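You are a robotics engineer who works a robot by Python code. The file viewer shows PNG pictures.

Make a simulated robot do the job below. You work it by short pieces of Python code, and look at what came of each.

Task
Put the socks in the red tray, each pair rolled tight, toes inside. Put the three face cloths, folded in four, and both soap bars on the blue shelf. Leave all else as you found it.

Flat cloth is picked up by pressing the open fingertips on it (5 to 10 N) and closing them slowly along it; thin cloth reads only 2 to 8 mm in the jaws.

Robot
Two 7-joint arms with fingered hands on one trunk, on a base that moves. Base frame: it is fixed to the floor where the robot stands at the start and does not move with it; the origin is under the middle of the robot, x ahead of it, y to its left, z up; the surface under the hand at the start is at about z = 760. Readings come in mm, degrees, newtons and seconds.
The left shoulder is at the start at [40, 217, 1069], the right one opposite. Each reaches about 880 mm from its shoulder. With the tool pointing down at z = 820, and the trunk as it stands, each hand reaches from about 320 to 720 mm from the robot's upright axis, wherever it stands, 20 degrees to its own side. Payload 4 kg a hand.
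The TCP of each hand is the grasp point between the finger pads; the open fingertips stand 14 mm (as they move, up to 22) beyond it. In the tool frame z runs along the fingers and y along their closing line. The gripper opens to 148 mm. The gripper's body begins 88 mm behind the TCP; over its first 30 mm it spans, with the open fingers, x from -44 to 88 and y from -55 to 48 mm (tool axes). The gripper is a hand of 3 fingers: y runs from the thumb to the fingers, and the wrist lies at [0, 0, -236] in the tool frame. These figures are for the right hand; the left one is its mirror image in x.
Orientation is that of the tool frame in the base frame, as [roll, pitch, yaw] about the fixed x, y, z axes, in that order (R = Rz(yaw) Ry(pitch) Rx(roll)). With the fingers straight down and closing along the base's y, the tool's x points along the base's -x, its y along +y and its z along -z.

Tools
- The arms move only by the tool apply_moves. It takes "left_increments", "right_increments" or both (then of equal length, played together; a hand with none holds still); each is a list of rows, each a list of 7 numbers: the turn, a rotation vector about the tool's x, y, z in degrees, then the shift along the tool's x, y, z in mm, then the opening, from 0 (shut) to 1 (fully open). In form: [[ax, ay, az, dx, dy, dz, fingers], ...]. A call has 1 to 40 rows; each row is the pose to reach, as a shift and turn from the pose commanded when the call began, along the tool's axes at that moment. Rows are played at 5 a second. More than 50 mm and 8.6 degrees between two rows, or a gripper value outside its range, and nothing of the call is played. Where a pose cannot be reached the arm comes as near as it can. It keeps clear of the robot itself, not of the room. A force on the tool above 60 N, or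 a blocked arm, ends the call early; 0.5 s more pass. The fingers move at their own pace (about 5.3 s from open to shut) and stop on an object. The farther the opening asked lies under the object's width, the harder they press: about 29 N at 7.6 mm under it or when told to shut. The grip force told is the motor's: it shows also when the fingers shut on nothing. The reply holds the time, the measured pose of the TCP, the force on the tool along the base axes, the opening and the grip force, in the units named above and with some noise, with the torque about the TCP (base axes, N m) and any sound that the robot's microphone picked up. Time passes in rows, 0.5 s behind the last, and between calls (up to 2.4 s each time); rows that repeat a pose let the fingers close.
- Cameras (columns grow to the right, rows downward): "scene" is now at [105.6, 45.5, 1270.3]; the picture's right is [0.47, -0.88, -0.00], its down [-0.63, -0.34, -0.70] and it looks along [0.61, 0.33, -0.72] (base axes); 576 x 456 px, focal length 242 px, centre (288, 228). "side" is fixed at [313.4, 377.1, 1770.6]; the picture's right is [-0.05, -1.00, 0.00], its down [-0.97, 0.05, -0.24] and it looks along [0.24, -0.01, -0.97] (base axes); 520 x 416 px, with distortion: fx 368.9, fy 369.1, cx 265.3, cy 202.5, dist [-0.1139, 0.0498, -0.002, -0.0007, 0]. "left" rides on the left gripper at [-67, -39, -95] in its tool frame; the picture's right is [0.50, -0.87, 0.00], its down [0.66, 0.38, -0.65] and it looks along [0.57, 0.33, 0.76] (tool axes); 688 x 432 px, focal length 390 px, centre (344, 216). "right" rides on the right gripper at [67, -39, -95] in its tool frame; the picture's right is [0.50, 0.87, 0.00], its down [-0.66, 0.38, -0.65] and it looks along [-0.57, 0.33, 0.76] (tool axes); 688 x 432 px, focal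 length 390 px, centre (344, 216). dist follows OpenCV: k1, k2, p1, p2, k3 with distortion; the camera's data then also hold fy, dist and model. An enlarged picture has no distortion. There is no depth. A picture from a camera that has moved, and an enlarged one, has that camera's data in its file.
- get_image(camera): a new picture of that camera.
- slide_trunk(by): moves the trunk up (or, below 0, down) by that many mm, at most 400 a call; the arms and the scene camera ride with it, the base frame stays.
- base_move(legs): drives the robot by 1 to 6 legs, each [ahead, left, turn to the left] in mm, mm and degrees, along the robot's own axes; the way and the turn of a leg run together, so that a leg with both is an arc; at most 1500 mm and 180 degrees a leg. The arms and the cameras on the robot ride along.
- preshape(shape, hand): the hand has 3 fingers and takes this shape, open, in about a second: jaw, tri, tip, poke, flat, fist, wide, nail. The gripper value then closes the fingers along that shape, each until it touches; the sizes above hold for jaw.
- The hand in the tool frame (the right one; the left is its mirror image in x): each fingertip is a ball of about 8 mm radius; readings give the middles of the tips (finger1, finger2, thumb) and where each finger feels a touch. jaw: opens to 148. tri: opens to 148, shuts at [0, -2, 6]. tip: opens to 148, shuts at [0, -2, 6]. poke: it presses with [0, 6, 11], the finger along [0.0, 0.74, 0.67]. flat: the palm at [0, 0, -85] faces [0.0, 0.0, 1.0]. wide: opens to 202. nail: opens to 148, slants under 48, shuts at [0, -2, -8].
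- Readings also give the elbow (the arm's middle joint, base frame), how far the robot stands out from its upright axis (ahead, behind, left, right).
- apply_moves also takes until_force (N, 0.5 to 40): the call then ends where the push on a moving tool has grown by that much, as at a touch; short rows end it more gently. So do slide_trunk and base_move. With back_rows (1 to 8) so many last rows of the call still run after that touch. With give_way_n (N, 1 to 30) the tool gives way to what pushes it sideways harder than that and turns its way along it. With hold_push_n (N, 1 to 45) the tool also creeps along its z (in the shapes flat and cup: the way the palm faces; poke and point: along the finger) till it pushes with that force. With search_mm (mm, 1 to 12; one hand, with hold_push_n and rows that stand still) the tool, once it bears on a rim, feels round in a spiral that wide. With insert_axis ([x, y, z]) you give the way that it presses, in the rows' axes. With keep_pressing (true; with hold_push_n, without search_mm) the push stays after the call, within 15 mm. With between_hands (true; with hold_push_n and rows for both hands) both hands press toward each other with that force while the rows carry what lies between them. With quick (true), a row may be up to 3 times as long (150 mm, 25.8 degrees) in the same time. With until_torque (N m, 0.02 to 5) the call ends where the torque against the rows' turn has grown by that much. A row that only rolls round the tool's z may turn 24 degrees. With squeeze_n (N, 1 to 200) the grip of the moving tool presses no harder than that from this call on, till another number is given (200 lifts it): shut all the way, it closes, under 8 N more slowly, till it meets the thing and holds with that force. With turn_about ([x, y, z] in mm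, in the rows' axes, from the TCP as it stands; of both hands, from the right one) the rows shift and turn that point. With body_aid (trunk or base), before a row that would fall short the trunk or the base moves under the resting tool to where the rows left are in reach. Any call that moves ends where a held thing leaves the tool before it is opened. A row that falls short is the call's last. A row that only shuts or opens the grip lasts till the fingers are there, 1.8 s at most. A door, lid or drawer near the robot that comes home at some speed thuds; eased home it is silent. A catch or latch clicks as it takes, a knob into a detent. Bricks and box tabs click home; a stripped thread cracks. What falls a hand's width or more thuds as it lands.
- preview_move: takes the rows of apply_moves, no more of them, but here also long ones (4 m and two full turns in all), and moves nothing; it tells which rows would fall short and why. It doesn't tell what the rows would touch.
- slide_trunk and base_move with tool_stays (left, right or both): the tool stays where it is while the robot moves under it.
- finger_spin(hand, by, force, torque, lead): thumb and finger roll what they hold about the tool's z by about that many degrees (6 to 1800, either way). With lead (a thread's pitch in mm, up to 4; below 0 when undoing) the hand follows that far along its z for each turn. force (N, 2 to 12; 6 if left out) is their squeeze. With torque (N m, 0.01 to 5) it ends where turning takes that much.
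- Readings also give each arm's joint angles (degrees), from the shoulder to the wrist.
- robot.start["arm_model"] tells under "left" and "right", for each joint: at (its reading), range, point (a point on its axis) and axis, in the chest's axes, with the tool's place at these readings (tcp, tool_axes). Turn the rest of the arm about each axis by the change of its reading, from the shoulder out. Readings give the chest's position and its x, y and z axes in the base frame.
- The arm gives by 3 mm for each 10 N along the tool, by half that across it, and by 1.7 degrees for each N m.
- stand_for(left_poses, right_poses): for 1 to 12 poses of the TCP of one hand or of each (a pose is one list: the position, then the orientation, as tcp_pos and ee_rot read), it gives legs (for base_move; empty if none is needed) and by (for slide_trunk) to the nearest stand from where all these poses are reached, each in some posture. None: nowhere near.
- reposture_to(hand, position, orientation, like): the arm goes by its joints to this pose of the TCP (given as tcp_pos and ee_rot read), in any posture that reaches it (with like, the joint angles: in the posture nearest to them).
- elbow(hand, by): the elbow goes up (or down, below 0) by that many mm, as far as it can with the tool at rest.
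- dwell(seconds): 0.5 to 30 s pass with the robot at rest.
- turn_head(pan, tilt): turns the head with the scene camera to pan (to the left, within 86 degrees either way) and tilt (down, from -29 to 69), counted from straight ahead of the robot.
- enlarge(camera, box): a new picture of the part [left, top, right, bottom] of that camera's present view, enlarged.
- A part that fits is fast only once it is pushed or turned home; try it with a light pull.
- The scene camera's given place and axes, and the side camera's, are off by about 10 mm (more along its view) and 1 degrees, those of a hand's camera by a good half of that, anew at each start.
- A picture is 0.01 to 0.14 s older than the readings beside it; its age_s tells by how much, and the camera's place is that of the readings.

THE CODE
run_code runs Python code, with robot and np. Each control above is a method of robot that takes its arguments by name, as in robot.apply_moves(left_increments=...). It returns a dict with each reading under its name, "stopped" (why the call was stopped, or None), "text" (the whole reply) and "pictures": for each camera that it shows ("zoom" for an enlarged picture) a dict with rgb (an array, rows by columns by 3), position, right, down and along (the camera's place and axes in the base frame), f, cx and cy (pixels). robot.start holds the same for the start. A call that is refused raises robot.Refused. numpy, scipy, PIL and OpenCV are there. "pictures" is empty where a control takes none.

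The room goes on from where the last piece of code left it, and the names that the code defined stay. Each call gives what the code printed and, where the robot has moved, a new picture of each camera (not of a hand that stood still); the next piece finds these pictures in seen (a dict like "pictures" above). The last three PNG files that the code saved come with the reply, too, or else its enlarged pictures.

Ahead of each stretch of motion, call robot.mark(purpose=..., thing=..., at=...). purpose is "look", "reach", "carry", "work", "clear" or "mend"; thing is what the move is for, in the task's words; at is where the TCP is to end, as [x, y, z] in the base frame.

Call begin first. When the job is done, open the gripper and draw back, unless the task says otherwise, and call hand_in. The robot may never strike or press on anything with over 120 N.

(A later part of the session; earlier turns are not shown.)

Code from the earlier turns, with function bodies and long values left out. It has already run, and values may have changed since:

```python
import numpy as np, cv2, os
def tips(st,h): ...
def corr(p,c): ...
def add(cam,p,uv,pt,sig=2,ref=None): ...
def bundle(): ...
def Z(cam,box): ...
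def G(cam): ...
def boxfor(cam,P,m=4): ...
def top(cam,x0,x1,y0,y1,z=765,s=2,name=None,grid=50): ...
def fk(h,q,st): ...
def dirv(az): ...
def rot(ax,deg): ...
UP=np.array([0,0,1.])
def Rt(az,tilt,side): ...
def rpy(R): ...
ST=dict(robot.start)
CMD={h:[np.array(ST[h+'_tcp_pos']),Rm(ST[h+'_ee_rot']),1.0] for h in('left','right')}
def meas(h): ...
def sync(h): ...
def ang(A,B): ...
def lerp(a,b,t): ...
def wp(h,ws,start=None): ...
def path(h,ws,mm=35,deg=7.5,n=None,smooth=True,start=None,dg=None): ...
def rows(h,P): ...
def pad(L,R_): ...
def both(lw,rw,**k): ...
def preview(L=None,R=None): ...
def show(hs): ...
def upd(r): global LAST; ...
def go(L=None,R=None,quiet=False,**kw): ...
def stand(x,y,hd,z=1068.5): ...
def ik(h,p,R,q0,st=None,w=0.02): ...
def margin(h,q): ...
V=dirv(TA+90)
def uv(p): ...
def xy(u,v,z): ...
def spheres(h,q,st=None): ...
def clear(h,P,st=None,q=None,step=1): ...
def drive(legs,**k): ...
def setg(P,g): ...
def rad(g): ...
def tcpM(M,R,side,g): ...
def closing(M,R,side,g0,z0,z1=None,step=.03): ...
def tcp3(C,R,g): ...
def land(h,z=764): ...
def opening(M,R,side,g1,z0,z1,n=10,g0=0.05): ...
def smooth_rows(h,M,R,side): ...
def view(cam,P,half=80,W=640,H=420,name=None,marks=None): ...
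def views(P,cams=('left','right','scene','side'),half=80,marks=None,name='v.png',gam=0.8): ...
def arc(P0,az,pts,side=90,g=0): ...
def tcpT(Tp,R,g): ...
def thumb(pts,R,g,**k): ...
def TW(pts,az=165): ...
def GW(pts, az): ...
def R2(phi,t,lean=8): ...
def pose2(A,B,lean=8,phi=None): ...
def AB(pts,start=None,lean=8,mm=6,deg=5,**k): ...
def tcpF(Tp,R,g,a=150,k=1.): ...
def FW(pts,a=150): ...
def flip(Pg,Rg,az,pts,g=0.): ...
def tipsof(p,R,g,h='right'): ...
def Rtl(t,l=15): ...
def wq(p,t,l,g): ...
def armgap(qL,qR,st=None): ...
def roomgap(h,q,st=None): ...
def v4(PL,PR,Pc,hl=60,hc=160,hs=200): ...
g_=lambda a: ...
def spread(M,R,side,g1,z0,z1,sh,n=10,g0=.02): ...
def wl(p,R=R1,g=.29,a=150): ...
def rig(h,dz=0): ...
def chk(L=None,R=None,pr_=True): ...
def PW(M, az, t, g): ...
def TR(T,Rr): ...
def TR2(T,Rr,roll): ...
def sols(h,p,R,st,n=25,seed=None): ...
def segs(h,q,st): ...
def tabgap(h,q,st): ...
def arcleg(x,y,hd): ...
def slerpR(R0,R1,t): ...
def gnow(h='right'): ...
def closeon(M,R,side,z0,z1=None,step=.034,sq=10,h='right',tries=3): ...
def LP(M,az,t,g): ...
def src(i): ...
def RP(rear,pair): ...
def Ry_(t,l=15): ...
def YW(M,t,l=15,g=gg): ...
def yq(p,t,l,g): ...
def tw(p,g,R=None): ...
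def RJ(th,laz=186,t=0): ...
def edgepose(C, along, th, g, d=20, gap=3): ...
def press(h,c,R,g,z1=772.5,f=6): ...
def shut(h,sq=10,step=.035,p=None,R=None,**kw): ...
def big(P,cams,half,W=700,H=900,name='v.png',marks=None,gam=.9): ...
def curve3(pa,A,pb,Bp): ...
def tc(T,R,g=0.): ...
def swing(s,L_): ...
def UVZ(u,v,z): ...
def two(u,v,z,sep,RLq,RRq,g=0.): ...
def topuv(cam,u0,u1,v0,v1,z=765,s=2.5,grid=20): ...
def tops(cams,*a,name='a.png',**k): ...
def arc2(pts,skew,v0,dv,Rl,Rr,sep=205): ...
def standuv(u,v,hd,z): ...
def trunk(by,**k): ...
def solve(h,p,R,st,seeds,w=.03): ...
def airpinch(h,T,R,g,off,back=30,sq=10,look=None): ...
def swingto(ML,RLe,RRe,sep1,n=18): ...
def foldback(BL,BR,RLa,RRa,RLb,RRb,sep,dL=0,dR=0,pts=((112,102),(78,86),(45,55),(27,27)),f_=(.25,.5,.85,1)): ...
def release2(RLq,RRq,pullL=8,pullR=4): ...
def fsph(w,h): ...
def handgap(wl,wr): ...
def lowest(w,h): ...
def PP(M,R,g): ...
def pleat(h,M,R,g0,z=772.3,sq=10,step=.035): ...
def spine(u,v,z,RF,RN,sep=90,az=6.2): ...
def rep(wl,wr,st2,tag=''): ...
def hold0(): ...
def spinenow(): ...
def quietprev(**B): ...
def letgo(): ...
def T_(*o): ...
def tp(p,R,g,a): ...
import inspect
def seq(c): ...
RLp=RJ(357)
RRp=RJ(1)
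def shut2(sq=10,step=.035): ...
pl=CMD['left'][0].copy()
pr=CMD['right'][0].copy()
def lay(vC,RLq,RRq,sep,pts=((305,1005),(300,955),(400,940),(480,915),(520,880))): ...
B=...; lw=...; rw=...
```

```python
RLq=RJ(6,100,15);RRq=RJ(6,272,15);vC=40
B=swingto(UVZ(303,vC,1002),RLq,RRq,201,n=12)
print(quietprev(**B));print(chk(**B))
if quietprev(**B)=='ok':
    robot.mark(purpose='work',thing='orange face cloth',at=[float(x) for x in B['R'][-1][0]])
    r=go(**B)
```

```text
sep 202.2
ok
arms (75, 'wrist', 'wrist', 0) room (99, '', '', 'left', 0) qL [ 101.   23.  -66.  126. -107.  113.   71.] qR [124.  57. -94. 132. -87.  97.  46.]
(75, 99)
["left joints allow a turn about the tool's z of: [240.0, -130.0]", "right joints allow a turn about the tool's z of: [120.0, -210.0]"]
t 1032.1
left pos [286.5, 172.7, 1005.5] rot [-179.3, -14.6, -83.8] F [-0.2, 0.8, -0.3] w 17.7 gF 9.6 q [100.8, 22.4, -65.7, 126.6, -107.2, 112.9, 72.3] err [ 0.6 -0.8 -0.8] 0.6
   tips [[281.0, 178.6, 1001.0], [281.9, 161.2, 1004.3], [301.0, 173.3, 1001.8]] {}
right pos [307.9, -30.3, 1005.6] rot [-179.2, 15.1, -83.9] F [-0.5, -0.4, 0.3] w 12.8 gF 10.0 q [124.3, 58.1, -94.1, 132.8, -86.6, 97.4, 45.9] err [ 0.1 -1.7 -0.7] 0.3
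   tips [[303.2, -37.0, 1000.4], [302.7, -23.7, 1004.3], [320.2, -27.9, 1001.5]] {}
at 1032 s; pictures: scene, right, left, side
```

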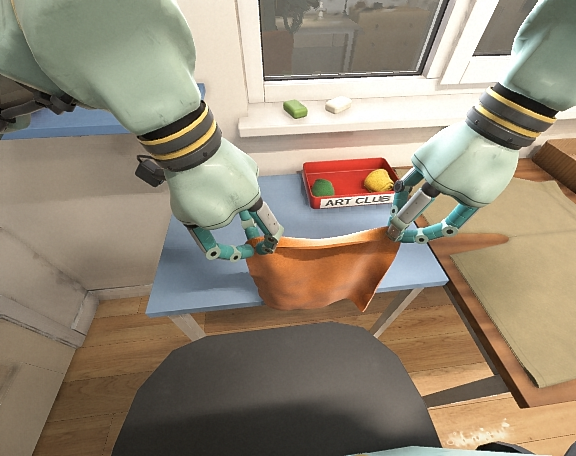

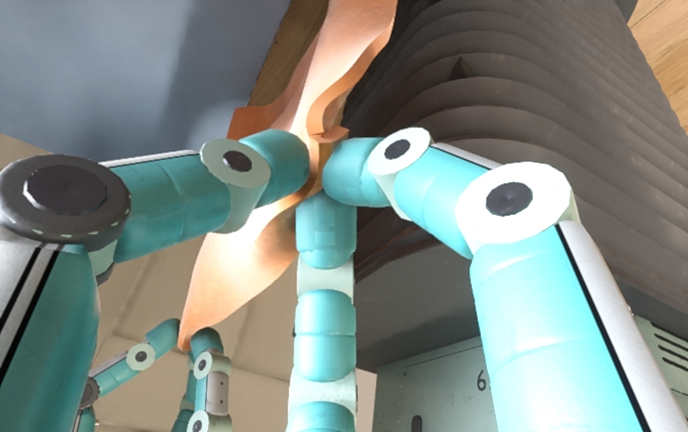

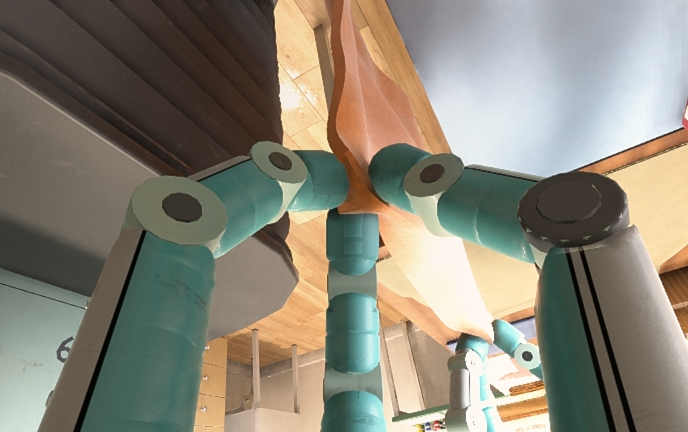

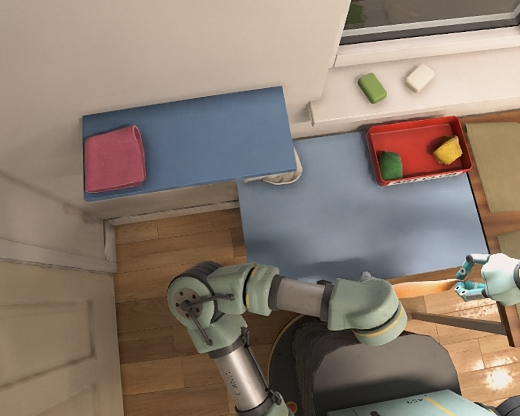

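```python
RL1=RJ(6,135,22);RR1=RJ(6,243,22)
pts=((300,955),(400,940),(480,915),(520,880));ks=(0,.4,.8,1)
w=[two(u,vC,z,202,slerpR(RLq,RL1,k),slerpR(RRq,RR1,k)) for (u,z),k in zip(pts,ks)]
B=both([a for a,b in w],[b for a,b in w],mm=20)
print(quietprev(**B));print(chk(**B))
if quietprev(**B)=='ok':
    robot.mark(purpose='work',thing='orange face cloth',at=[float(x) for x in B['R'][-1][0]])
    r=go(**B)
    tops(('scene','side'),320,560,-130,190)
```

```text
ok
arms (157, 'palm', 'palm', 0) room (39, 'cam', 'shelf', 'left', 13) qL [  88.   25.  -81.  101. -127.   93.   48.] qR [ 103.   48. -102.  103. -102.   75.   32.]
(157, 39)
["left joints allow a turn about the tool's z of: [230.0, -150.0]", "right joints allow a turn about the tool's z of: [140.0, -200.0]"]
t 1039.9
left pos [500.9, 198.2, 883.0] rot [-165.7, -16.7, -86.1] F [-0.1, 0.3, 0.7] w 17.7 gF 10.3 q [88.8, 25.2, -81.8, 101.6, -127.2, 93.2, 48.9] err [ 0.4  0.7 -1.2] 0.2
   tips [[496.4, 203.9, 877.2], [496.9, 186.5, 880.9], [515.8, 199.1, 882.7]] {}
right pos [522.6, -7.1, 882.9] rot [-167.8, 18.5, -81.8] F [0.1, 0.1, 0.9] w 12.5 gF 10.3 q [103.3, 48.4, -103.0, 103.5, -101.4, 74.3, 32.3] err [-0.2 -1.1 -1.3] 0.4
   tips [[519.9, -11.3, 877.2], [517.8, -0.3, 881.3], [534.6, -4.5, 880.6]] {}
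at 1040 s; pictures: scene, right, left, side, a.png
```

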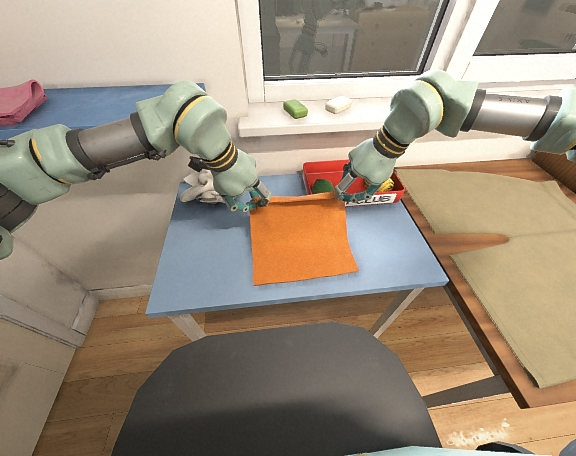

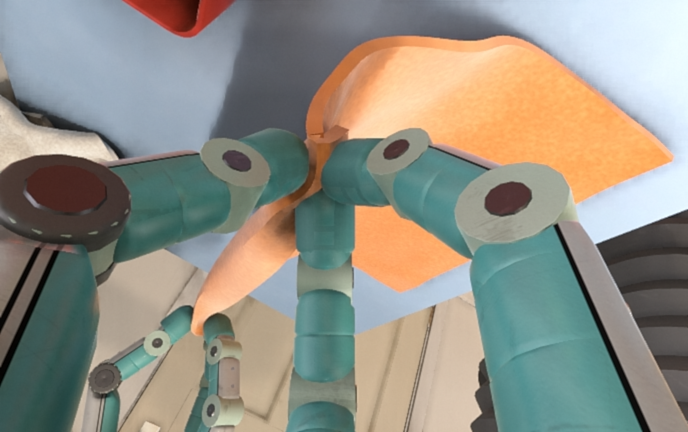

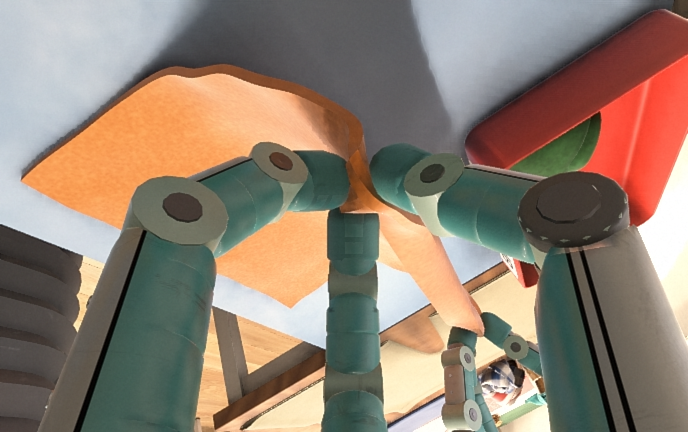

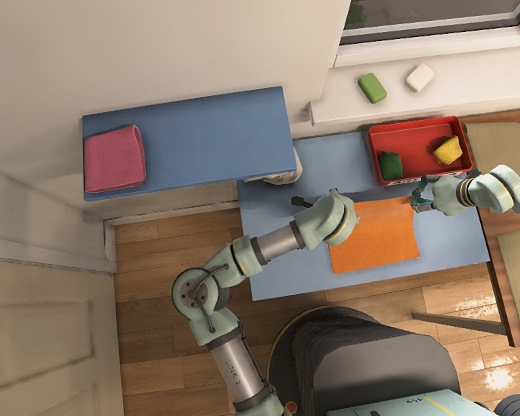

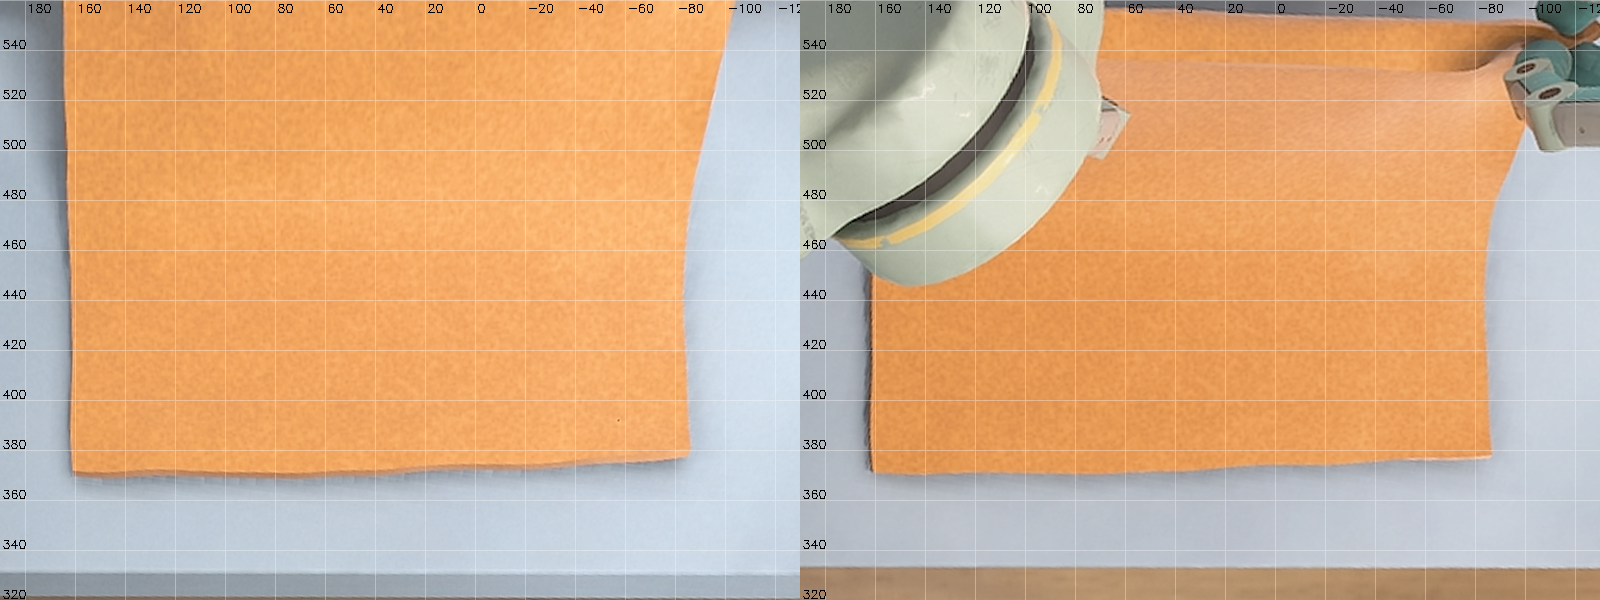

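```python
RL2=RJ(10,140,26);RR2=RJ(2,232,26)
BL=(371,161);BR=(377,-86)
lw,rw=foldback(BL,BR,RL1,RR1,RL2,RR2,202,2,-3)
B=both(lw,rw,mm=16,smooth=False)
print(quietprev(**B));print(chk(**B))
if quietprev(**B)=='ok':
    robot.mark(purpose='work',thing='orange face cloth',at=[float(x) for x in B['R'][-1][0]])
    r=go(**B)
    tops(('scene','side'),320,560,-130,190)
```

```text
ok
arms (168, 'palm', 'palm', 0) room (55, 'cam', 'shelf', 'left', 0) qL [  76.   29.  -88.  130. -152.   94.   77.] qR [  92.   60. -107.  134. -133.   66.   67.]
(168, 55)
["left joints allow a turn about the tool's z of: [320.0, -110.0]", "right joints allow a turn about the tool's z of: [150.0, -260.0]"]
t 1042.8
left pos [381.8, 182.9, 792.1] rot [-162.9, -19.4, -83.0] F [0.2, 0.8, 0.5] w 17.7 gF 10.2 q [76.5, 28.8, -88.1, 129.9, -151.8, 94.7, 77.3] err [ 0.1  0.  -0.9] 0.4
   tips [[377.3, 188.0, 785.8], [378.7, 170.9, 790.4], [396.6, 184.9, 792.5]] {}
right pos [402.8, -21.5, 792.3] rot [-163.0, 19.7, -84.9] F [-0.1, 0.4, 0.2] w 12.5 gF 9.5 q [92.2, 60.4, -107.5, 134.5, -132.7, 65.5, 66.7] err [-0.9 -0.7 -0.7] 0.4
   tips [[401.0, -27.1, 786.3], [399.6, -14.4, 790.7], [416.6, -18.9, 790.8]] {}
at 1043 s; pictures: scene, right, left, side, a.png
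```

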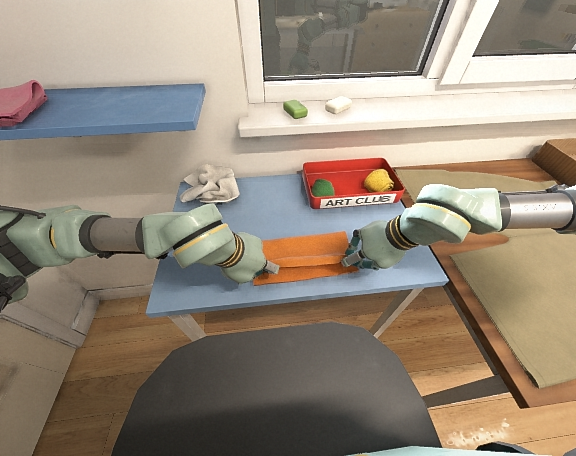

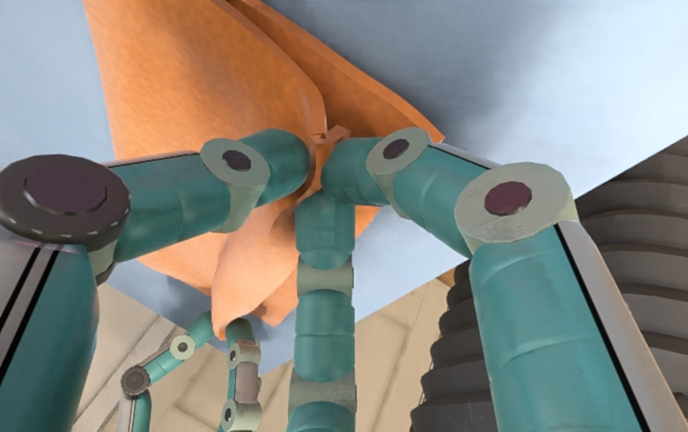

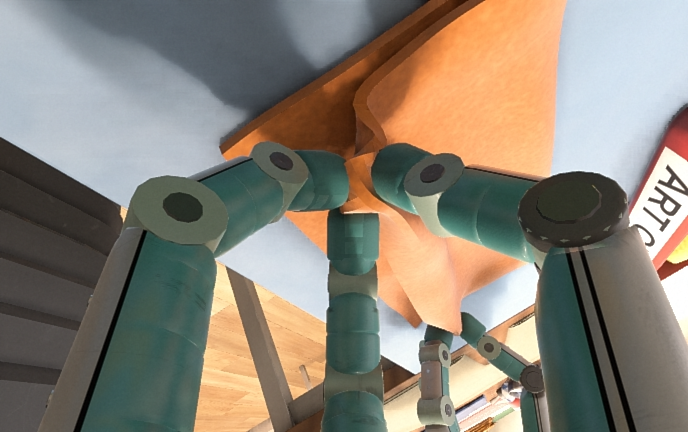

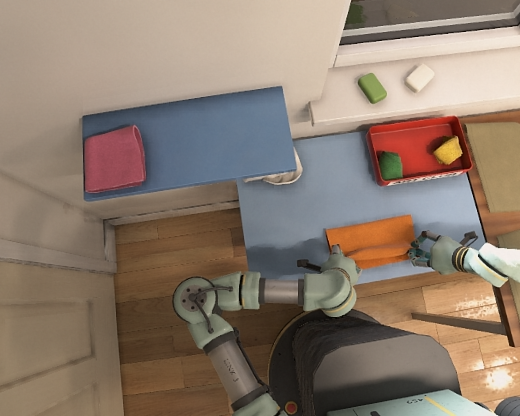

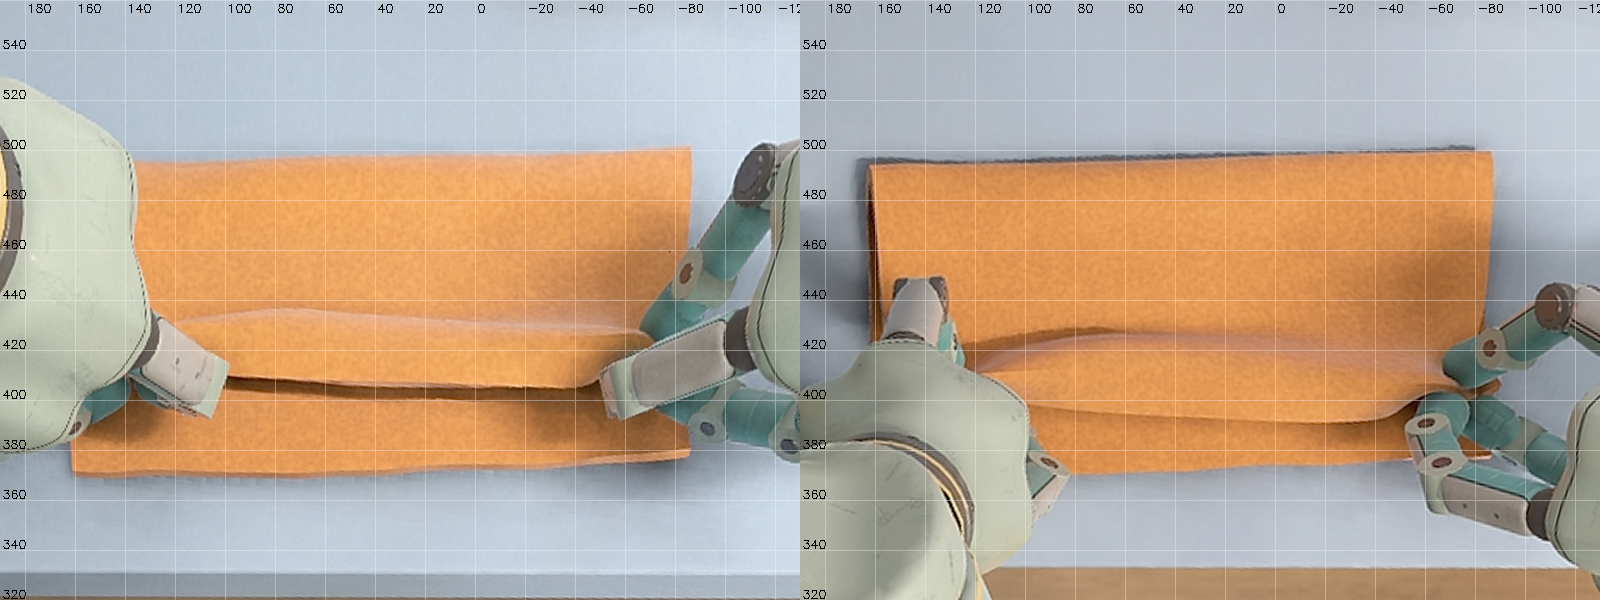

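```python
B=release2(RL2,RR2,8,6)
print(quietprev(**B)); print(chk(**B))
print([round(min(tipsof(*w)[:,2]),1) if False else None for w in B['L'][:1]])
```

```text
ok
arms (170, 'palm', 'palm', 0) room (80, 'palm', 'table', 'left', 0) qL [  83.   32.  -83.  143. -146.  103.   82.] qR [ 100.   66. -103.  143. -125.   73.   64.]
(170, 80)
None (w, h)
[None]
at 1043 s; pictures: scene, side
```

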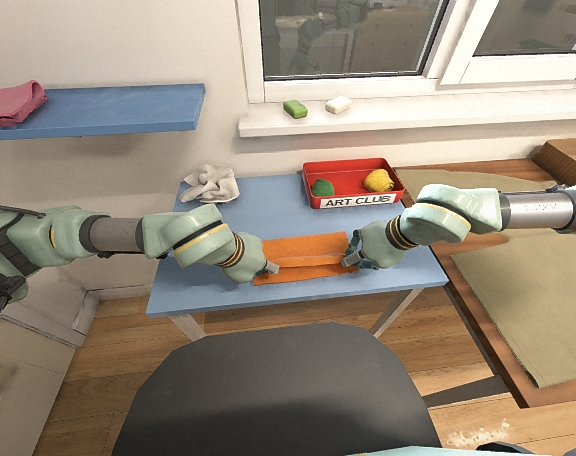

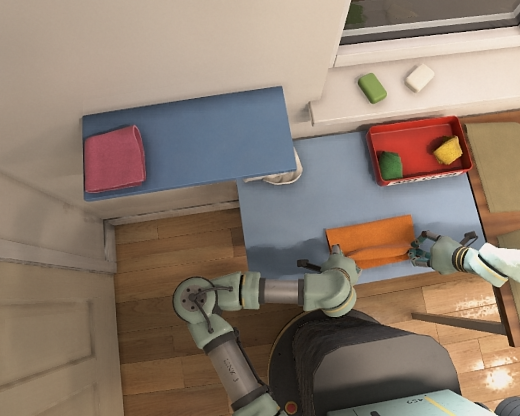

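```python
print([lowest(w,'left') for w in B['L']],[lowest(w,'right') for w in B['R']])
if min([lowest(w,'left') for w in B['L']]+[lowest(w,'right') for w in B['R']])>765:
    robot.mark(purpose='clear',thing='orange face cloth',at=[float(x) for x in B['R'][-1][0]])
    r=go(**B)
    tops(('scene','side'),320,560,-130,190)
```

```text
[np.float64(775.4), np.float64(775.0), np.float64(774.6), np.float64(774.3), np.float64(774.1), np.float64(774.2), np.float64(775.4), np.float64(777.4), np.float64(782.9), np.float64(792.1), np.float64(802.5), np.float64(813.3), np.float64(824.2)] [np.float64(775.4), np.float64(775.0), np.float64(774.6), np.float64(774.3), np.float64(774.1), np.float64(774.2), np.float64(775.1), np.float64(777.0), np.float64(781.9), np.float64(791.5), np.float64(802.3), np.float64(813.2), np.float64(824.2)]
["left joints allow a turn about the tool's z of: [330.0, -110.0]", "right joints allow a turn about the tool's z of: [110.0, -250.0]"]
t 1045.9
left pos [324.6, 201.7, 852.0] rot [-162.8, -19.4, -83.1] F [0.0, 0.6, 0.5] w 52.8 gF 0.0 q [83.1, 30.9, -82.9, 143.9, -147.1, 104.4, 82.9] err [ 0.3 -0.1 -1. ] 0.3
   tips [[307.0, 225.1, 831.7], [314.1, 168.6, 852.0], [359.8, 207.5, 856.6]] {}
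right pos [361.4, -36.8, 851.8] rot [-162.6, 19.7, -84.7] F [0.0, -0.3, 0.5] w 53.1 gF 0.1 q [101.5, 66.5, -104.8, 144.4, -126.2, 72.9, 65.4] err [ 1.4 -1.2 -1.2] 0.3
   tips [[349.7, -62.0, 831.7], [344.4, -5.3, 851.7], [395.8, -35.5, 856.2]] {}
at 1046 s; pictures: scene, right, left, side, a.png
```

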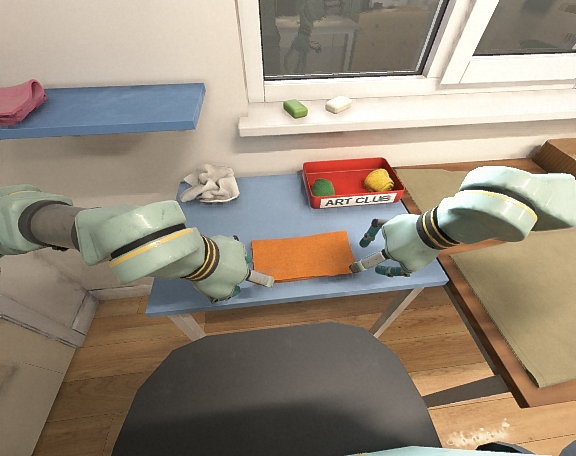

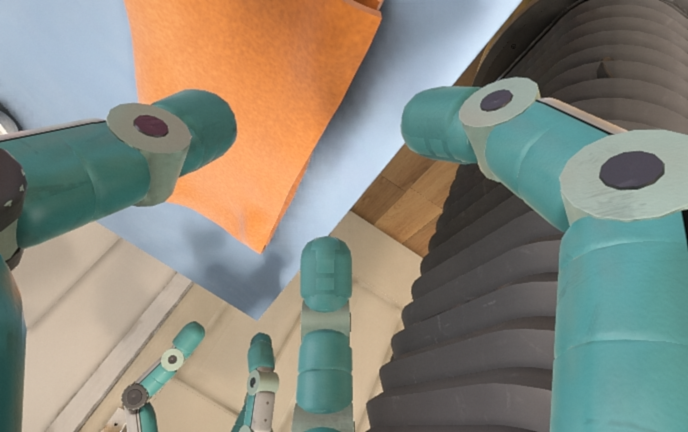

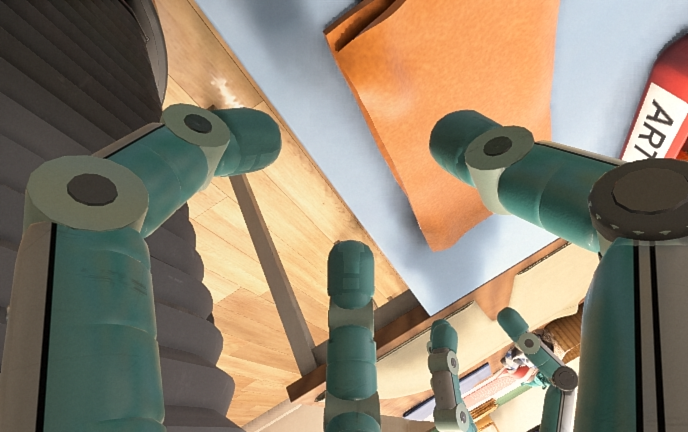

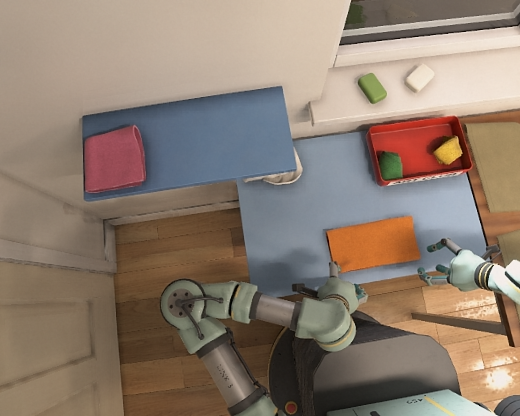

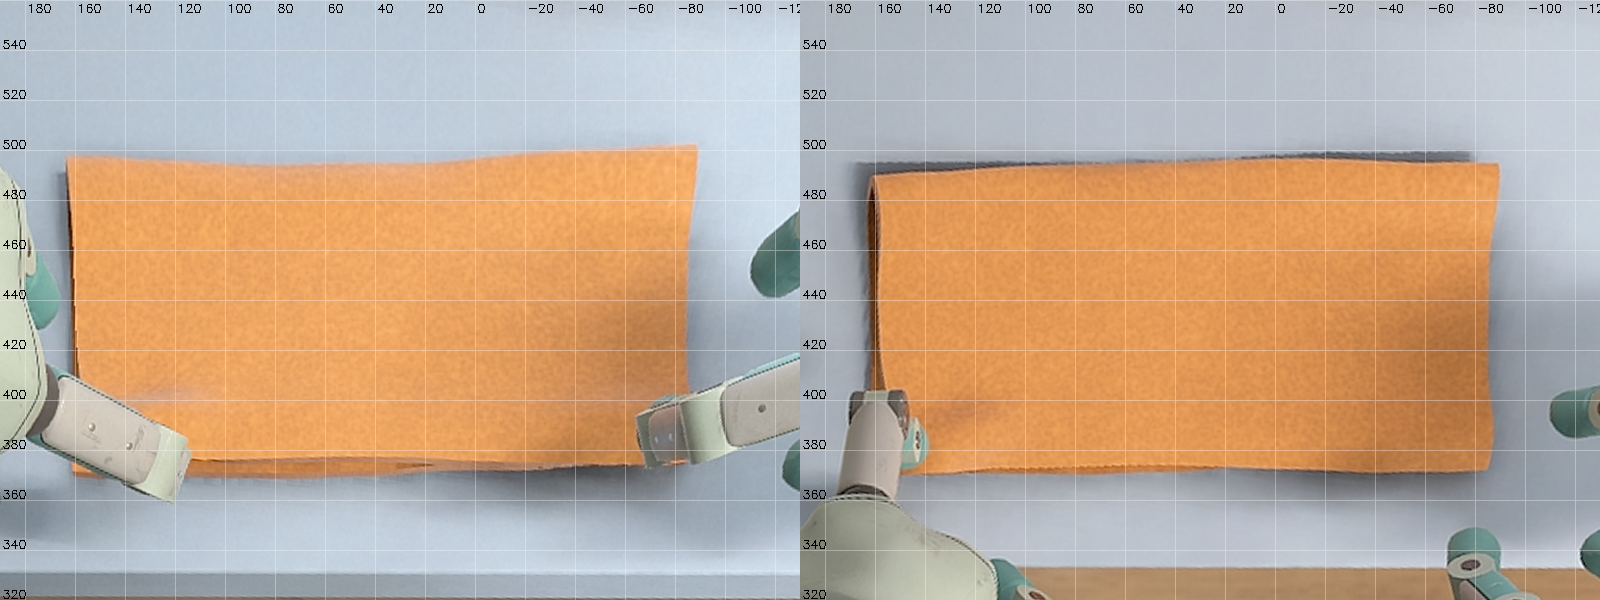

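```python
azf=7.2;gS=.36
MN=UVZ(389.5,37.5,0);RN0=RJ(azf+180);RF0=RJ(azf)
a=PP(MN+UP*800,RN0,gS)
p0=CMD['right'][0]
rw=[(p0*.65+a[0]*.35+UP*12,RJ(62,240,17),gS),(p0*.3+a[0]*.7+UP*12,RJ(124,245,9),gS),(a[0]+UP*8,RJ(178),gS)]
lw=[(UVZ(380,175,856),RJ(9,135,17),gS),(UVZ(440,175,856),RJ(8,130,10),gS),(UVZ(485,165,850),RJ(azf,130,5),gS)]
B=both(lw,rw,mm=20,deg=8.2)
print(len(B['R']),quietprev(**B));print(chk(**B))
print(chk(R=B['R']+[a,PP(MN+UP*768,RN0,gS)],L=B['L']))
```

```text
22 ok
arms (34, 'wrist', 'wrist2', 21) room (52, 'wrist2', 'shelf', 'left', 21) qL [  91.   21.  -88.   96. -124.  105.   43.] qR [ 113.   21. -124.  121. -101.   69. -100.]
(34, 52)
arms (34, 'wrist', 'wrist2', 21) room (52, 'wrist2', 'shelf', 'left', 21) qL [  91.   21.  -88.   96. -124.  105.   43.] qR [ 109.   20. -127.  120. -106.   65. -105.]
(34, 52)
at 1046 s; pictures: scene, side
```

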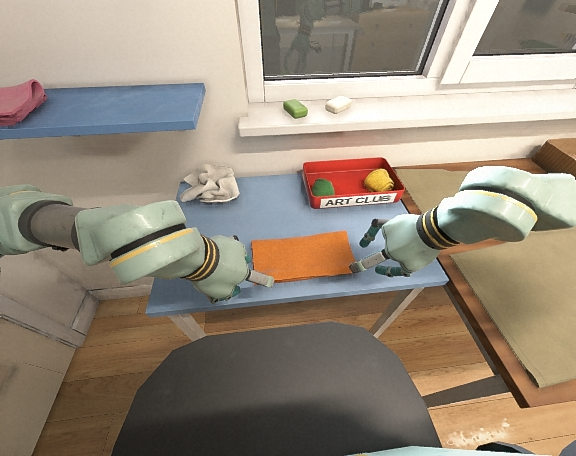

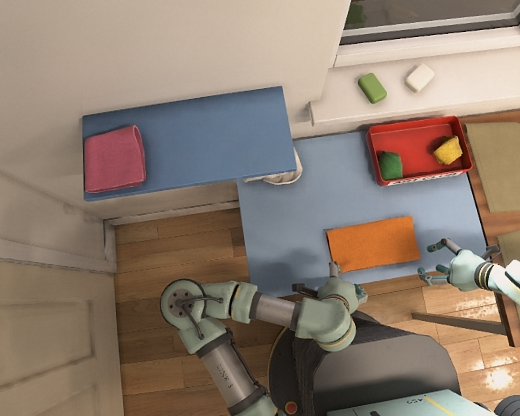

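```python
lw=[(UVZ(380,180,856),RJ(9,135,19),gS),(UVZ(430,182,856),RJ(8,130,13),gS),(UVZ(475,178,850),RJ(azf,130,8),gS)]
B=both(lw,rw,mm=20,deg=8.2)
g1,g2=chk(**B)
if g1>30 and g2>30 and quietprev(**B)=='ok':
    robot.mark(purpose='reach',thing='orange face cloth',at=[float(x) for x in PP(MN+UP*770,RN0,gS)[0]])
    r=go(**B,quiet=True)
    r=go(R=path('right',[PP(MN+UP*782,RN0,gS)],mm=12,deg=6),quiet=True)
    press('right',PP(MN+UP*770,RN0,gS)[0],RN0,gS,z1=774,f=5)
```

```text
arms (41, 'palm', 'cam', 17) room (60, 'wrist2', 'shelf', 'left', 21) qL [  90.   25.  -87.  102. -125.  103.   46.] qR [ 113.   21. -124.  121. -101.   69. -100.]
STOPPED stopped in row 3 (right hand): the force on the tool changed by as much as was asked; the commanded pose now lies on the row's line, as far along as the tool got off: [('right', array([0.4, 0.8, 7.2]), np.float64(0.1))]
right pos [366.4, 78.0, 781.2] rot [180.0, -0.1, 97.3] F [-1.7, -0.6, 3.4] w 53.6 gF 0.0 q [110.2, 20.5, -126.6, 121.8, -105.9, 65.2, -104.4] err [-0.3 -0.1  1. ] 0.0
   tips [[379.1, 109.3, 775.2], [386.9, 49.4, 774.6], [331.7, 72.7, 775.1]] {}
at 1053 s; pictures: scene, right, left, side
```

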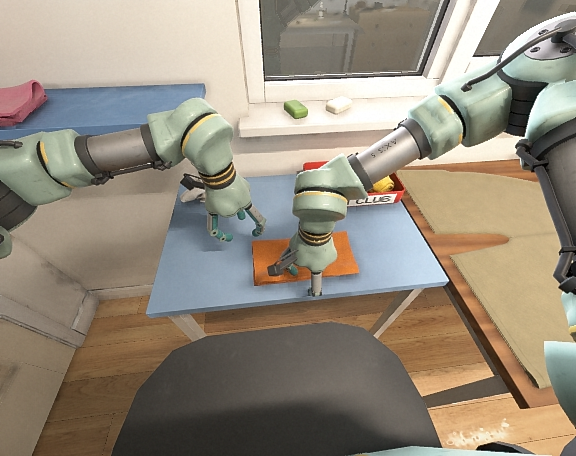

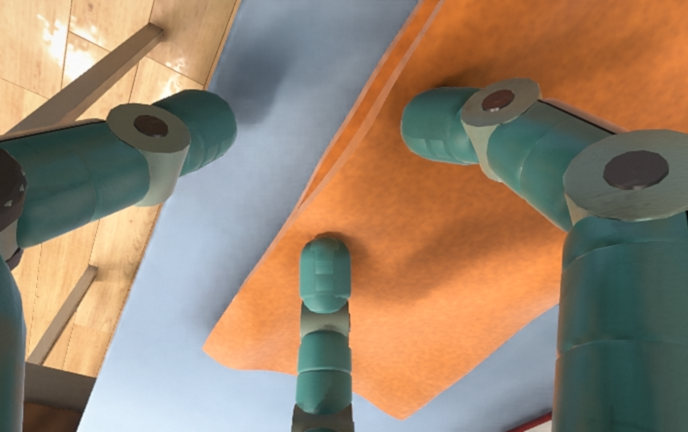

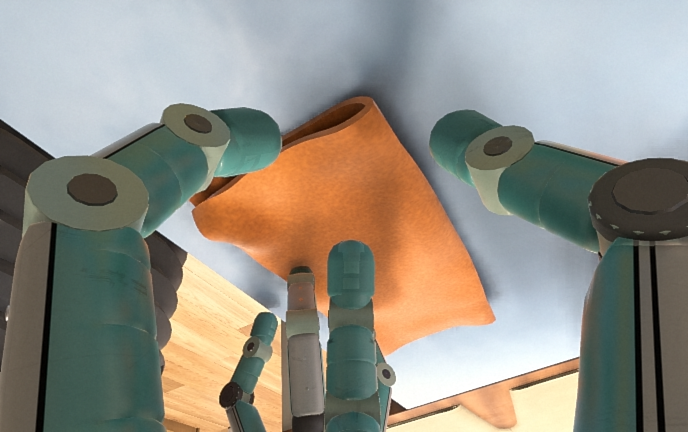

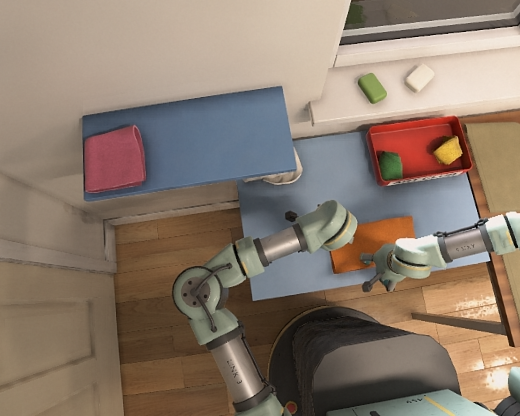

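```python
robot.mark(purpose='work',thing='orange face cloth',at=[float(x) for x in PP(MN+UP*772,RN0,.08)[0]])
r=pleat('right',MN,RN0,gS)
views(UVZ(388,37,775),cams=('right','left','scene','side'),half=70)
```

```text
right pos [375.2, 78.1, 779.5] rot [-180.0, -0.2, 97.4] F [-0.3, 1.2, 3.5] w 14.2 gF 10.2 q [109.9, 20.6, -126.8, 119.9, -105.1, 65.1, -106.6] err [-1.1 -0.4  1.2] 0.3
   tips [[380.4, 89.7, 774.3], [380.4, 67.1, 776.4], [365.4, 76.7, 775.0]] {}
at 1057 s; pictures: scene, right, side, v.png
```

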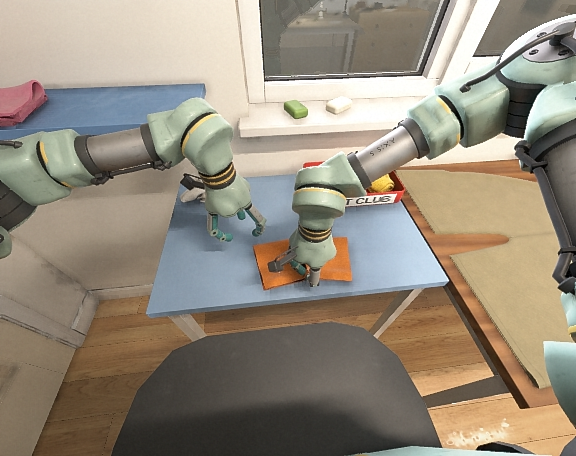

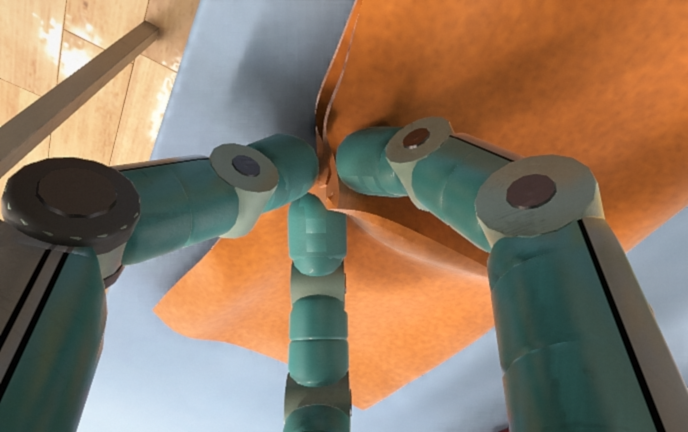

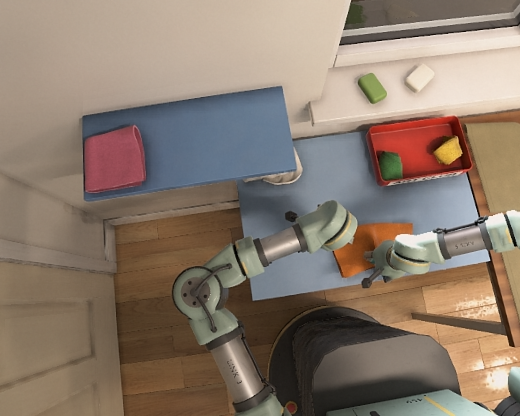

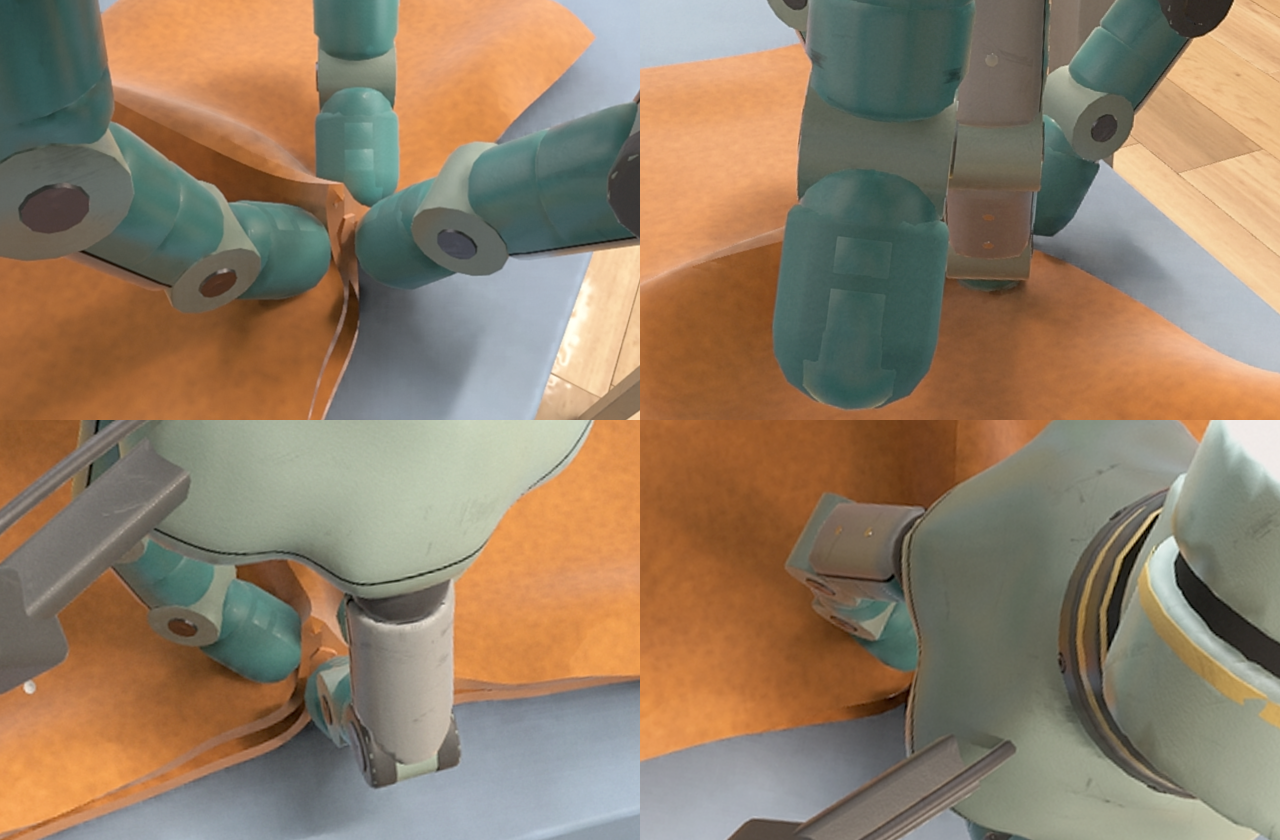

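```python
RN1=RJ(azf+180,250,35);a=PP(MN+UP*786,RN1,.08)
P=path('right',[(PP(MN+UP*779,RN0,.08)[0],RN0,0.),(a[0],RN1,0.)],mm=8,deg=6)
print(quietprev(R=P),chk(R=P),[lowest((w[0],w[1],.1),'right') for w in P])
robot.mark(purpose='work',thing='orange face cloth',at=[float(x) for x in a[0]])
r=go(R=P)
tops(('scene','side','left'),320,560,-110,190)
```

```text
arms (60, 'wrist', 'wrist2', 0) room (67, 'palm', 'table', 'right', 6) qL [  90.   25.  -87.  103. -125.  103.   47.] qR [  98.   47. -121.  135. -139.   45.  -90.]
ok (60, 67) [np.float64(769.3), np.float64(770.0), np.float64(770.2), np.float64(770.3), np.float64(770.4), np.float64(770.6), np.float64(770.9)]
["right joints allow a turn about the tool's z of: [330.0, -120.0]"]
t 1058.5
right pos [374.7, 73.7, 789.2] rot [162.5, -30.9, 102.1] F [-0.3, -0.1, 0.8] w 13.9 gF 10.1 q [98.3, 48.0, -121.5, 135.5, -139.1, 44.2, -89.8] err [-0.6 -2.1  0.1] 0.3
   tips [[380.1, 85.9, 792.2], [381.2, 67.2, 782.9], [366.4, 74.6, 784.4]] {}
at 1059 s; pictures: scene, right, side
```

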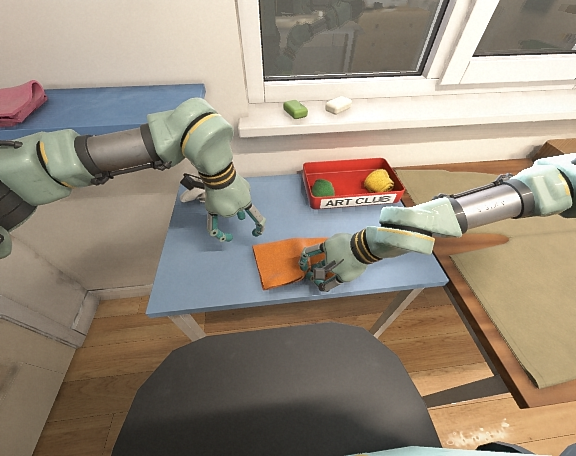

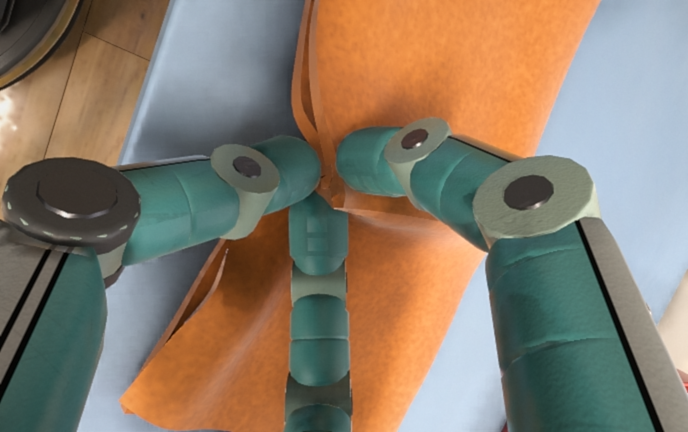

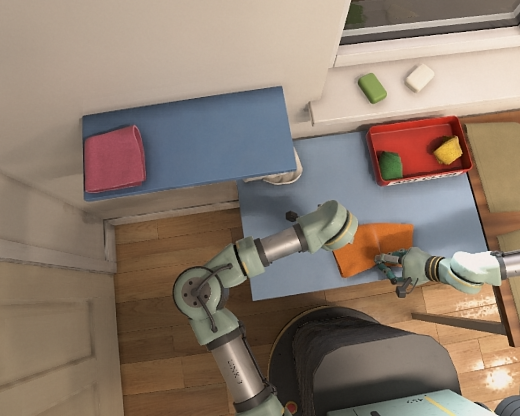

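```python
tops(('scene','side'),320,560,-110,190,z=770,s=3)
```

```text
at 1059 s; pictures: a.png
```

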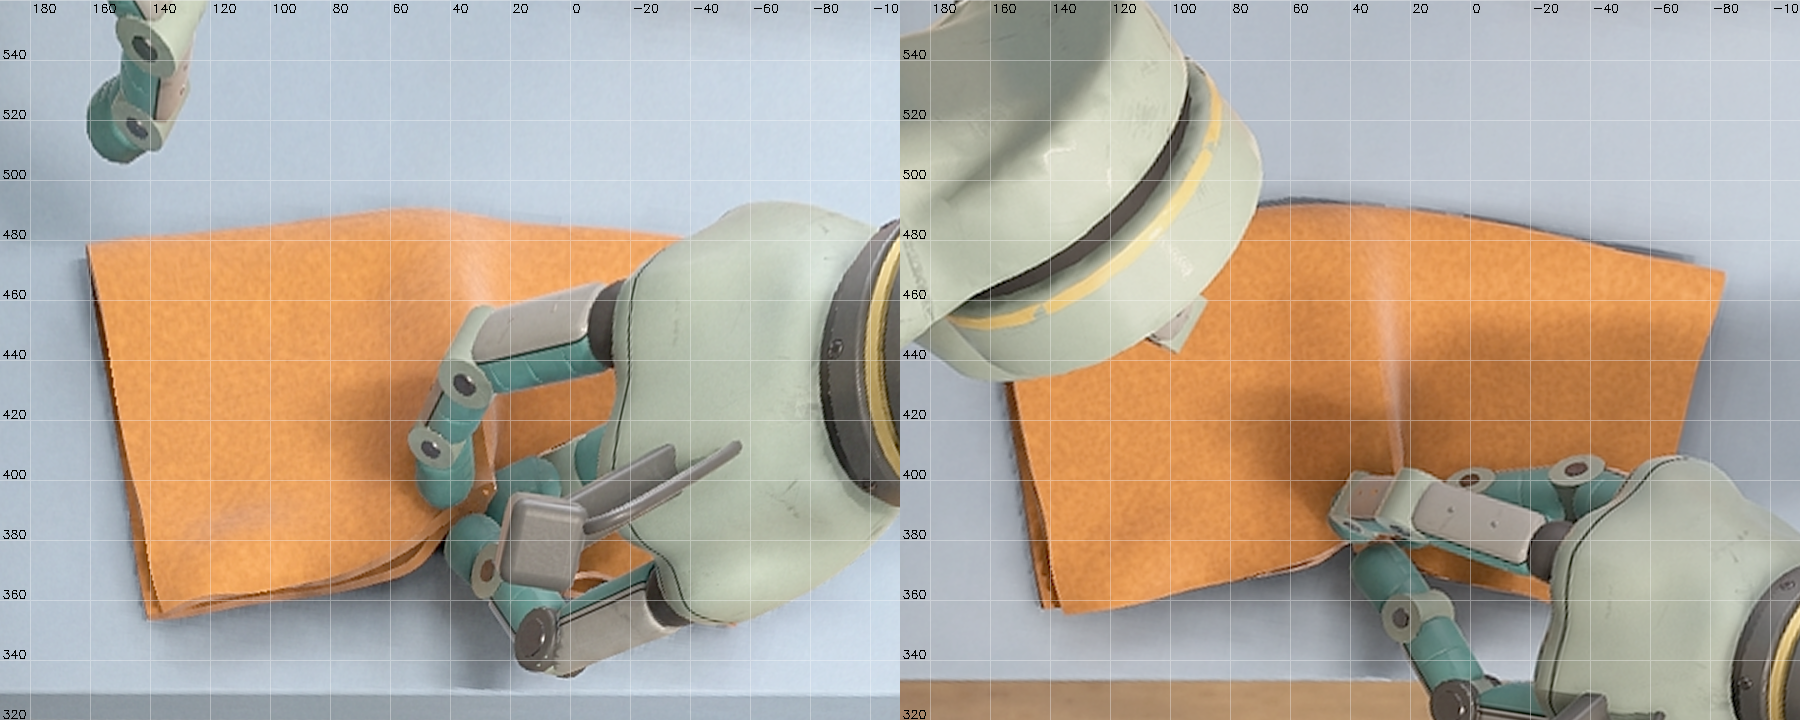

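```python
MF=UVZ(472.5,38.5,0);RF0=RJ(6)
P=path('left',[PP(MF+V*45+UP*825,RJ(6,130,3),gS),PP(MF+UP*806,RF0,gS),PP(MF+UP*785,RF0,gS)],mm=16)
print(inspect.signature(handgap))
g1,g2=chk(L=P+[PP(MF+UP*770,RF0,gS)]);print(quietprev(L=P))
print(min(handgap(w,CMD['right']) if True else 0 for w in P+[PP(MF+UP*770,RF0,gS)]))
```

```text
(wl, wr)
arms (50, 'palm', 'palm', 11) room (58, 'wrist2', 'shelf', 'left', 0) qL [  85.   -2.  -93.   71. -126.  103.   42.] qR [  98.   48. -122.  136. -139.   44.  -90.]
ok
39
at 1059 s; pictures: scene, side
```

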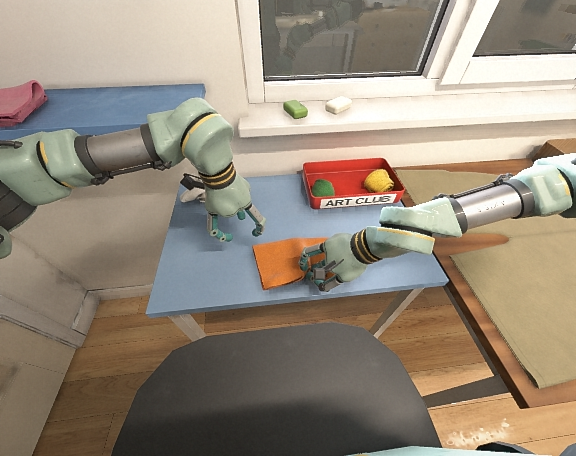

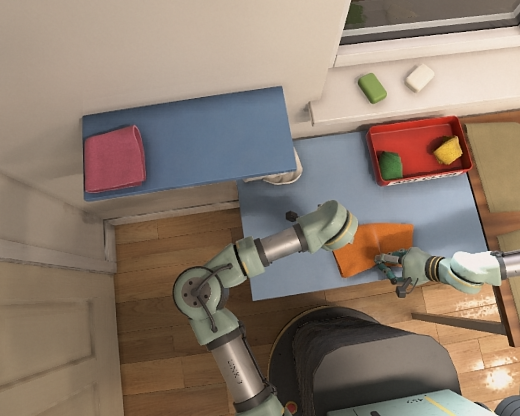

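```python
robot.mark(purpose='reach',thing='orange face cloth',at=[float(x) for x in PP(MF+UP*772,RF0,gS)[0]])
r=go(L=P,quiet=True)
press('left',PP(MF+UP*770,RF0,gS)[0],RF0,gS,z1=774,f=5)
```

```text
STOPPED stopped in row 4 (left hand): the force on the tool changed by as much as was asked; the commanded pose now lies on the row's line, as far along as the tool got off: []
left pos [483.3, 91.7, 780.4] rot [179.8, 0.3, -83.9] F [-0.2, 0.9, 3.4] w 53.1 gF 0.0 q [86.2, -2.5, -94.2, 71.6, -124.5, 102.9, 42.4] err [-0.   0.1  1. ] 0.0
   tips [[462.9, 120.3, 774.7], [469.6, 60.3, 774.5], [518.6, 95.4, 774.4]] {}
at 1063 s; pictures: scene, left, side
```

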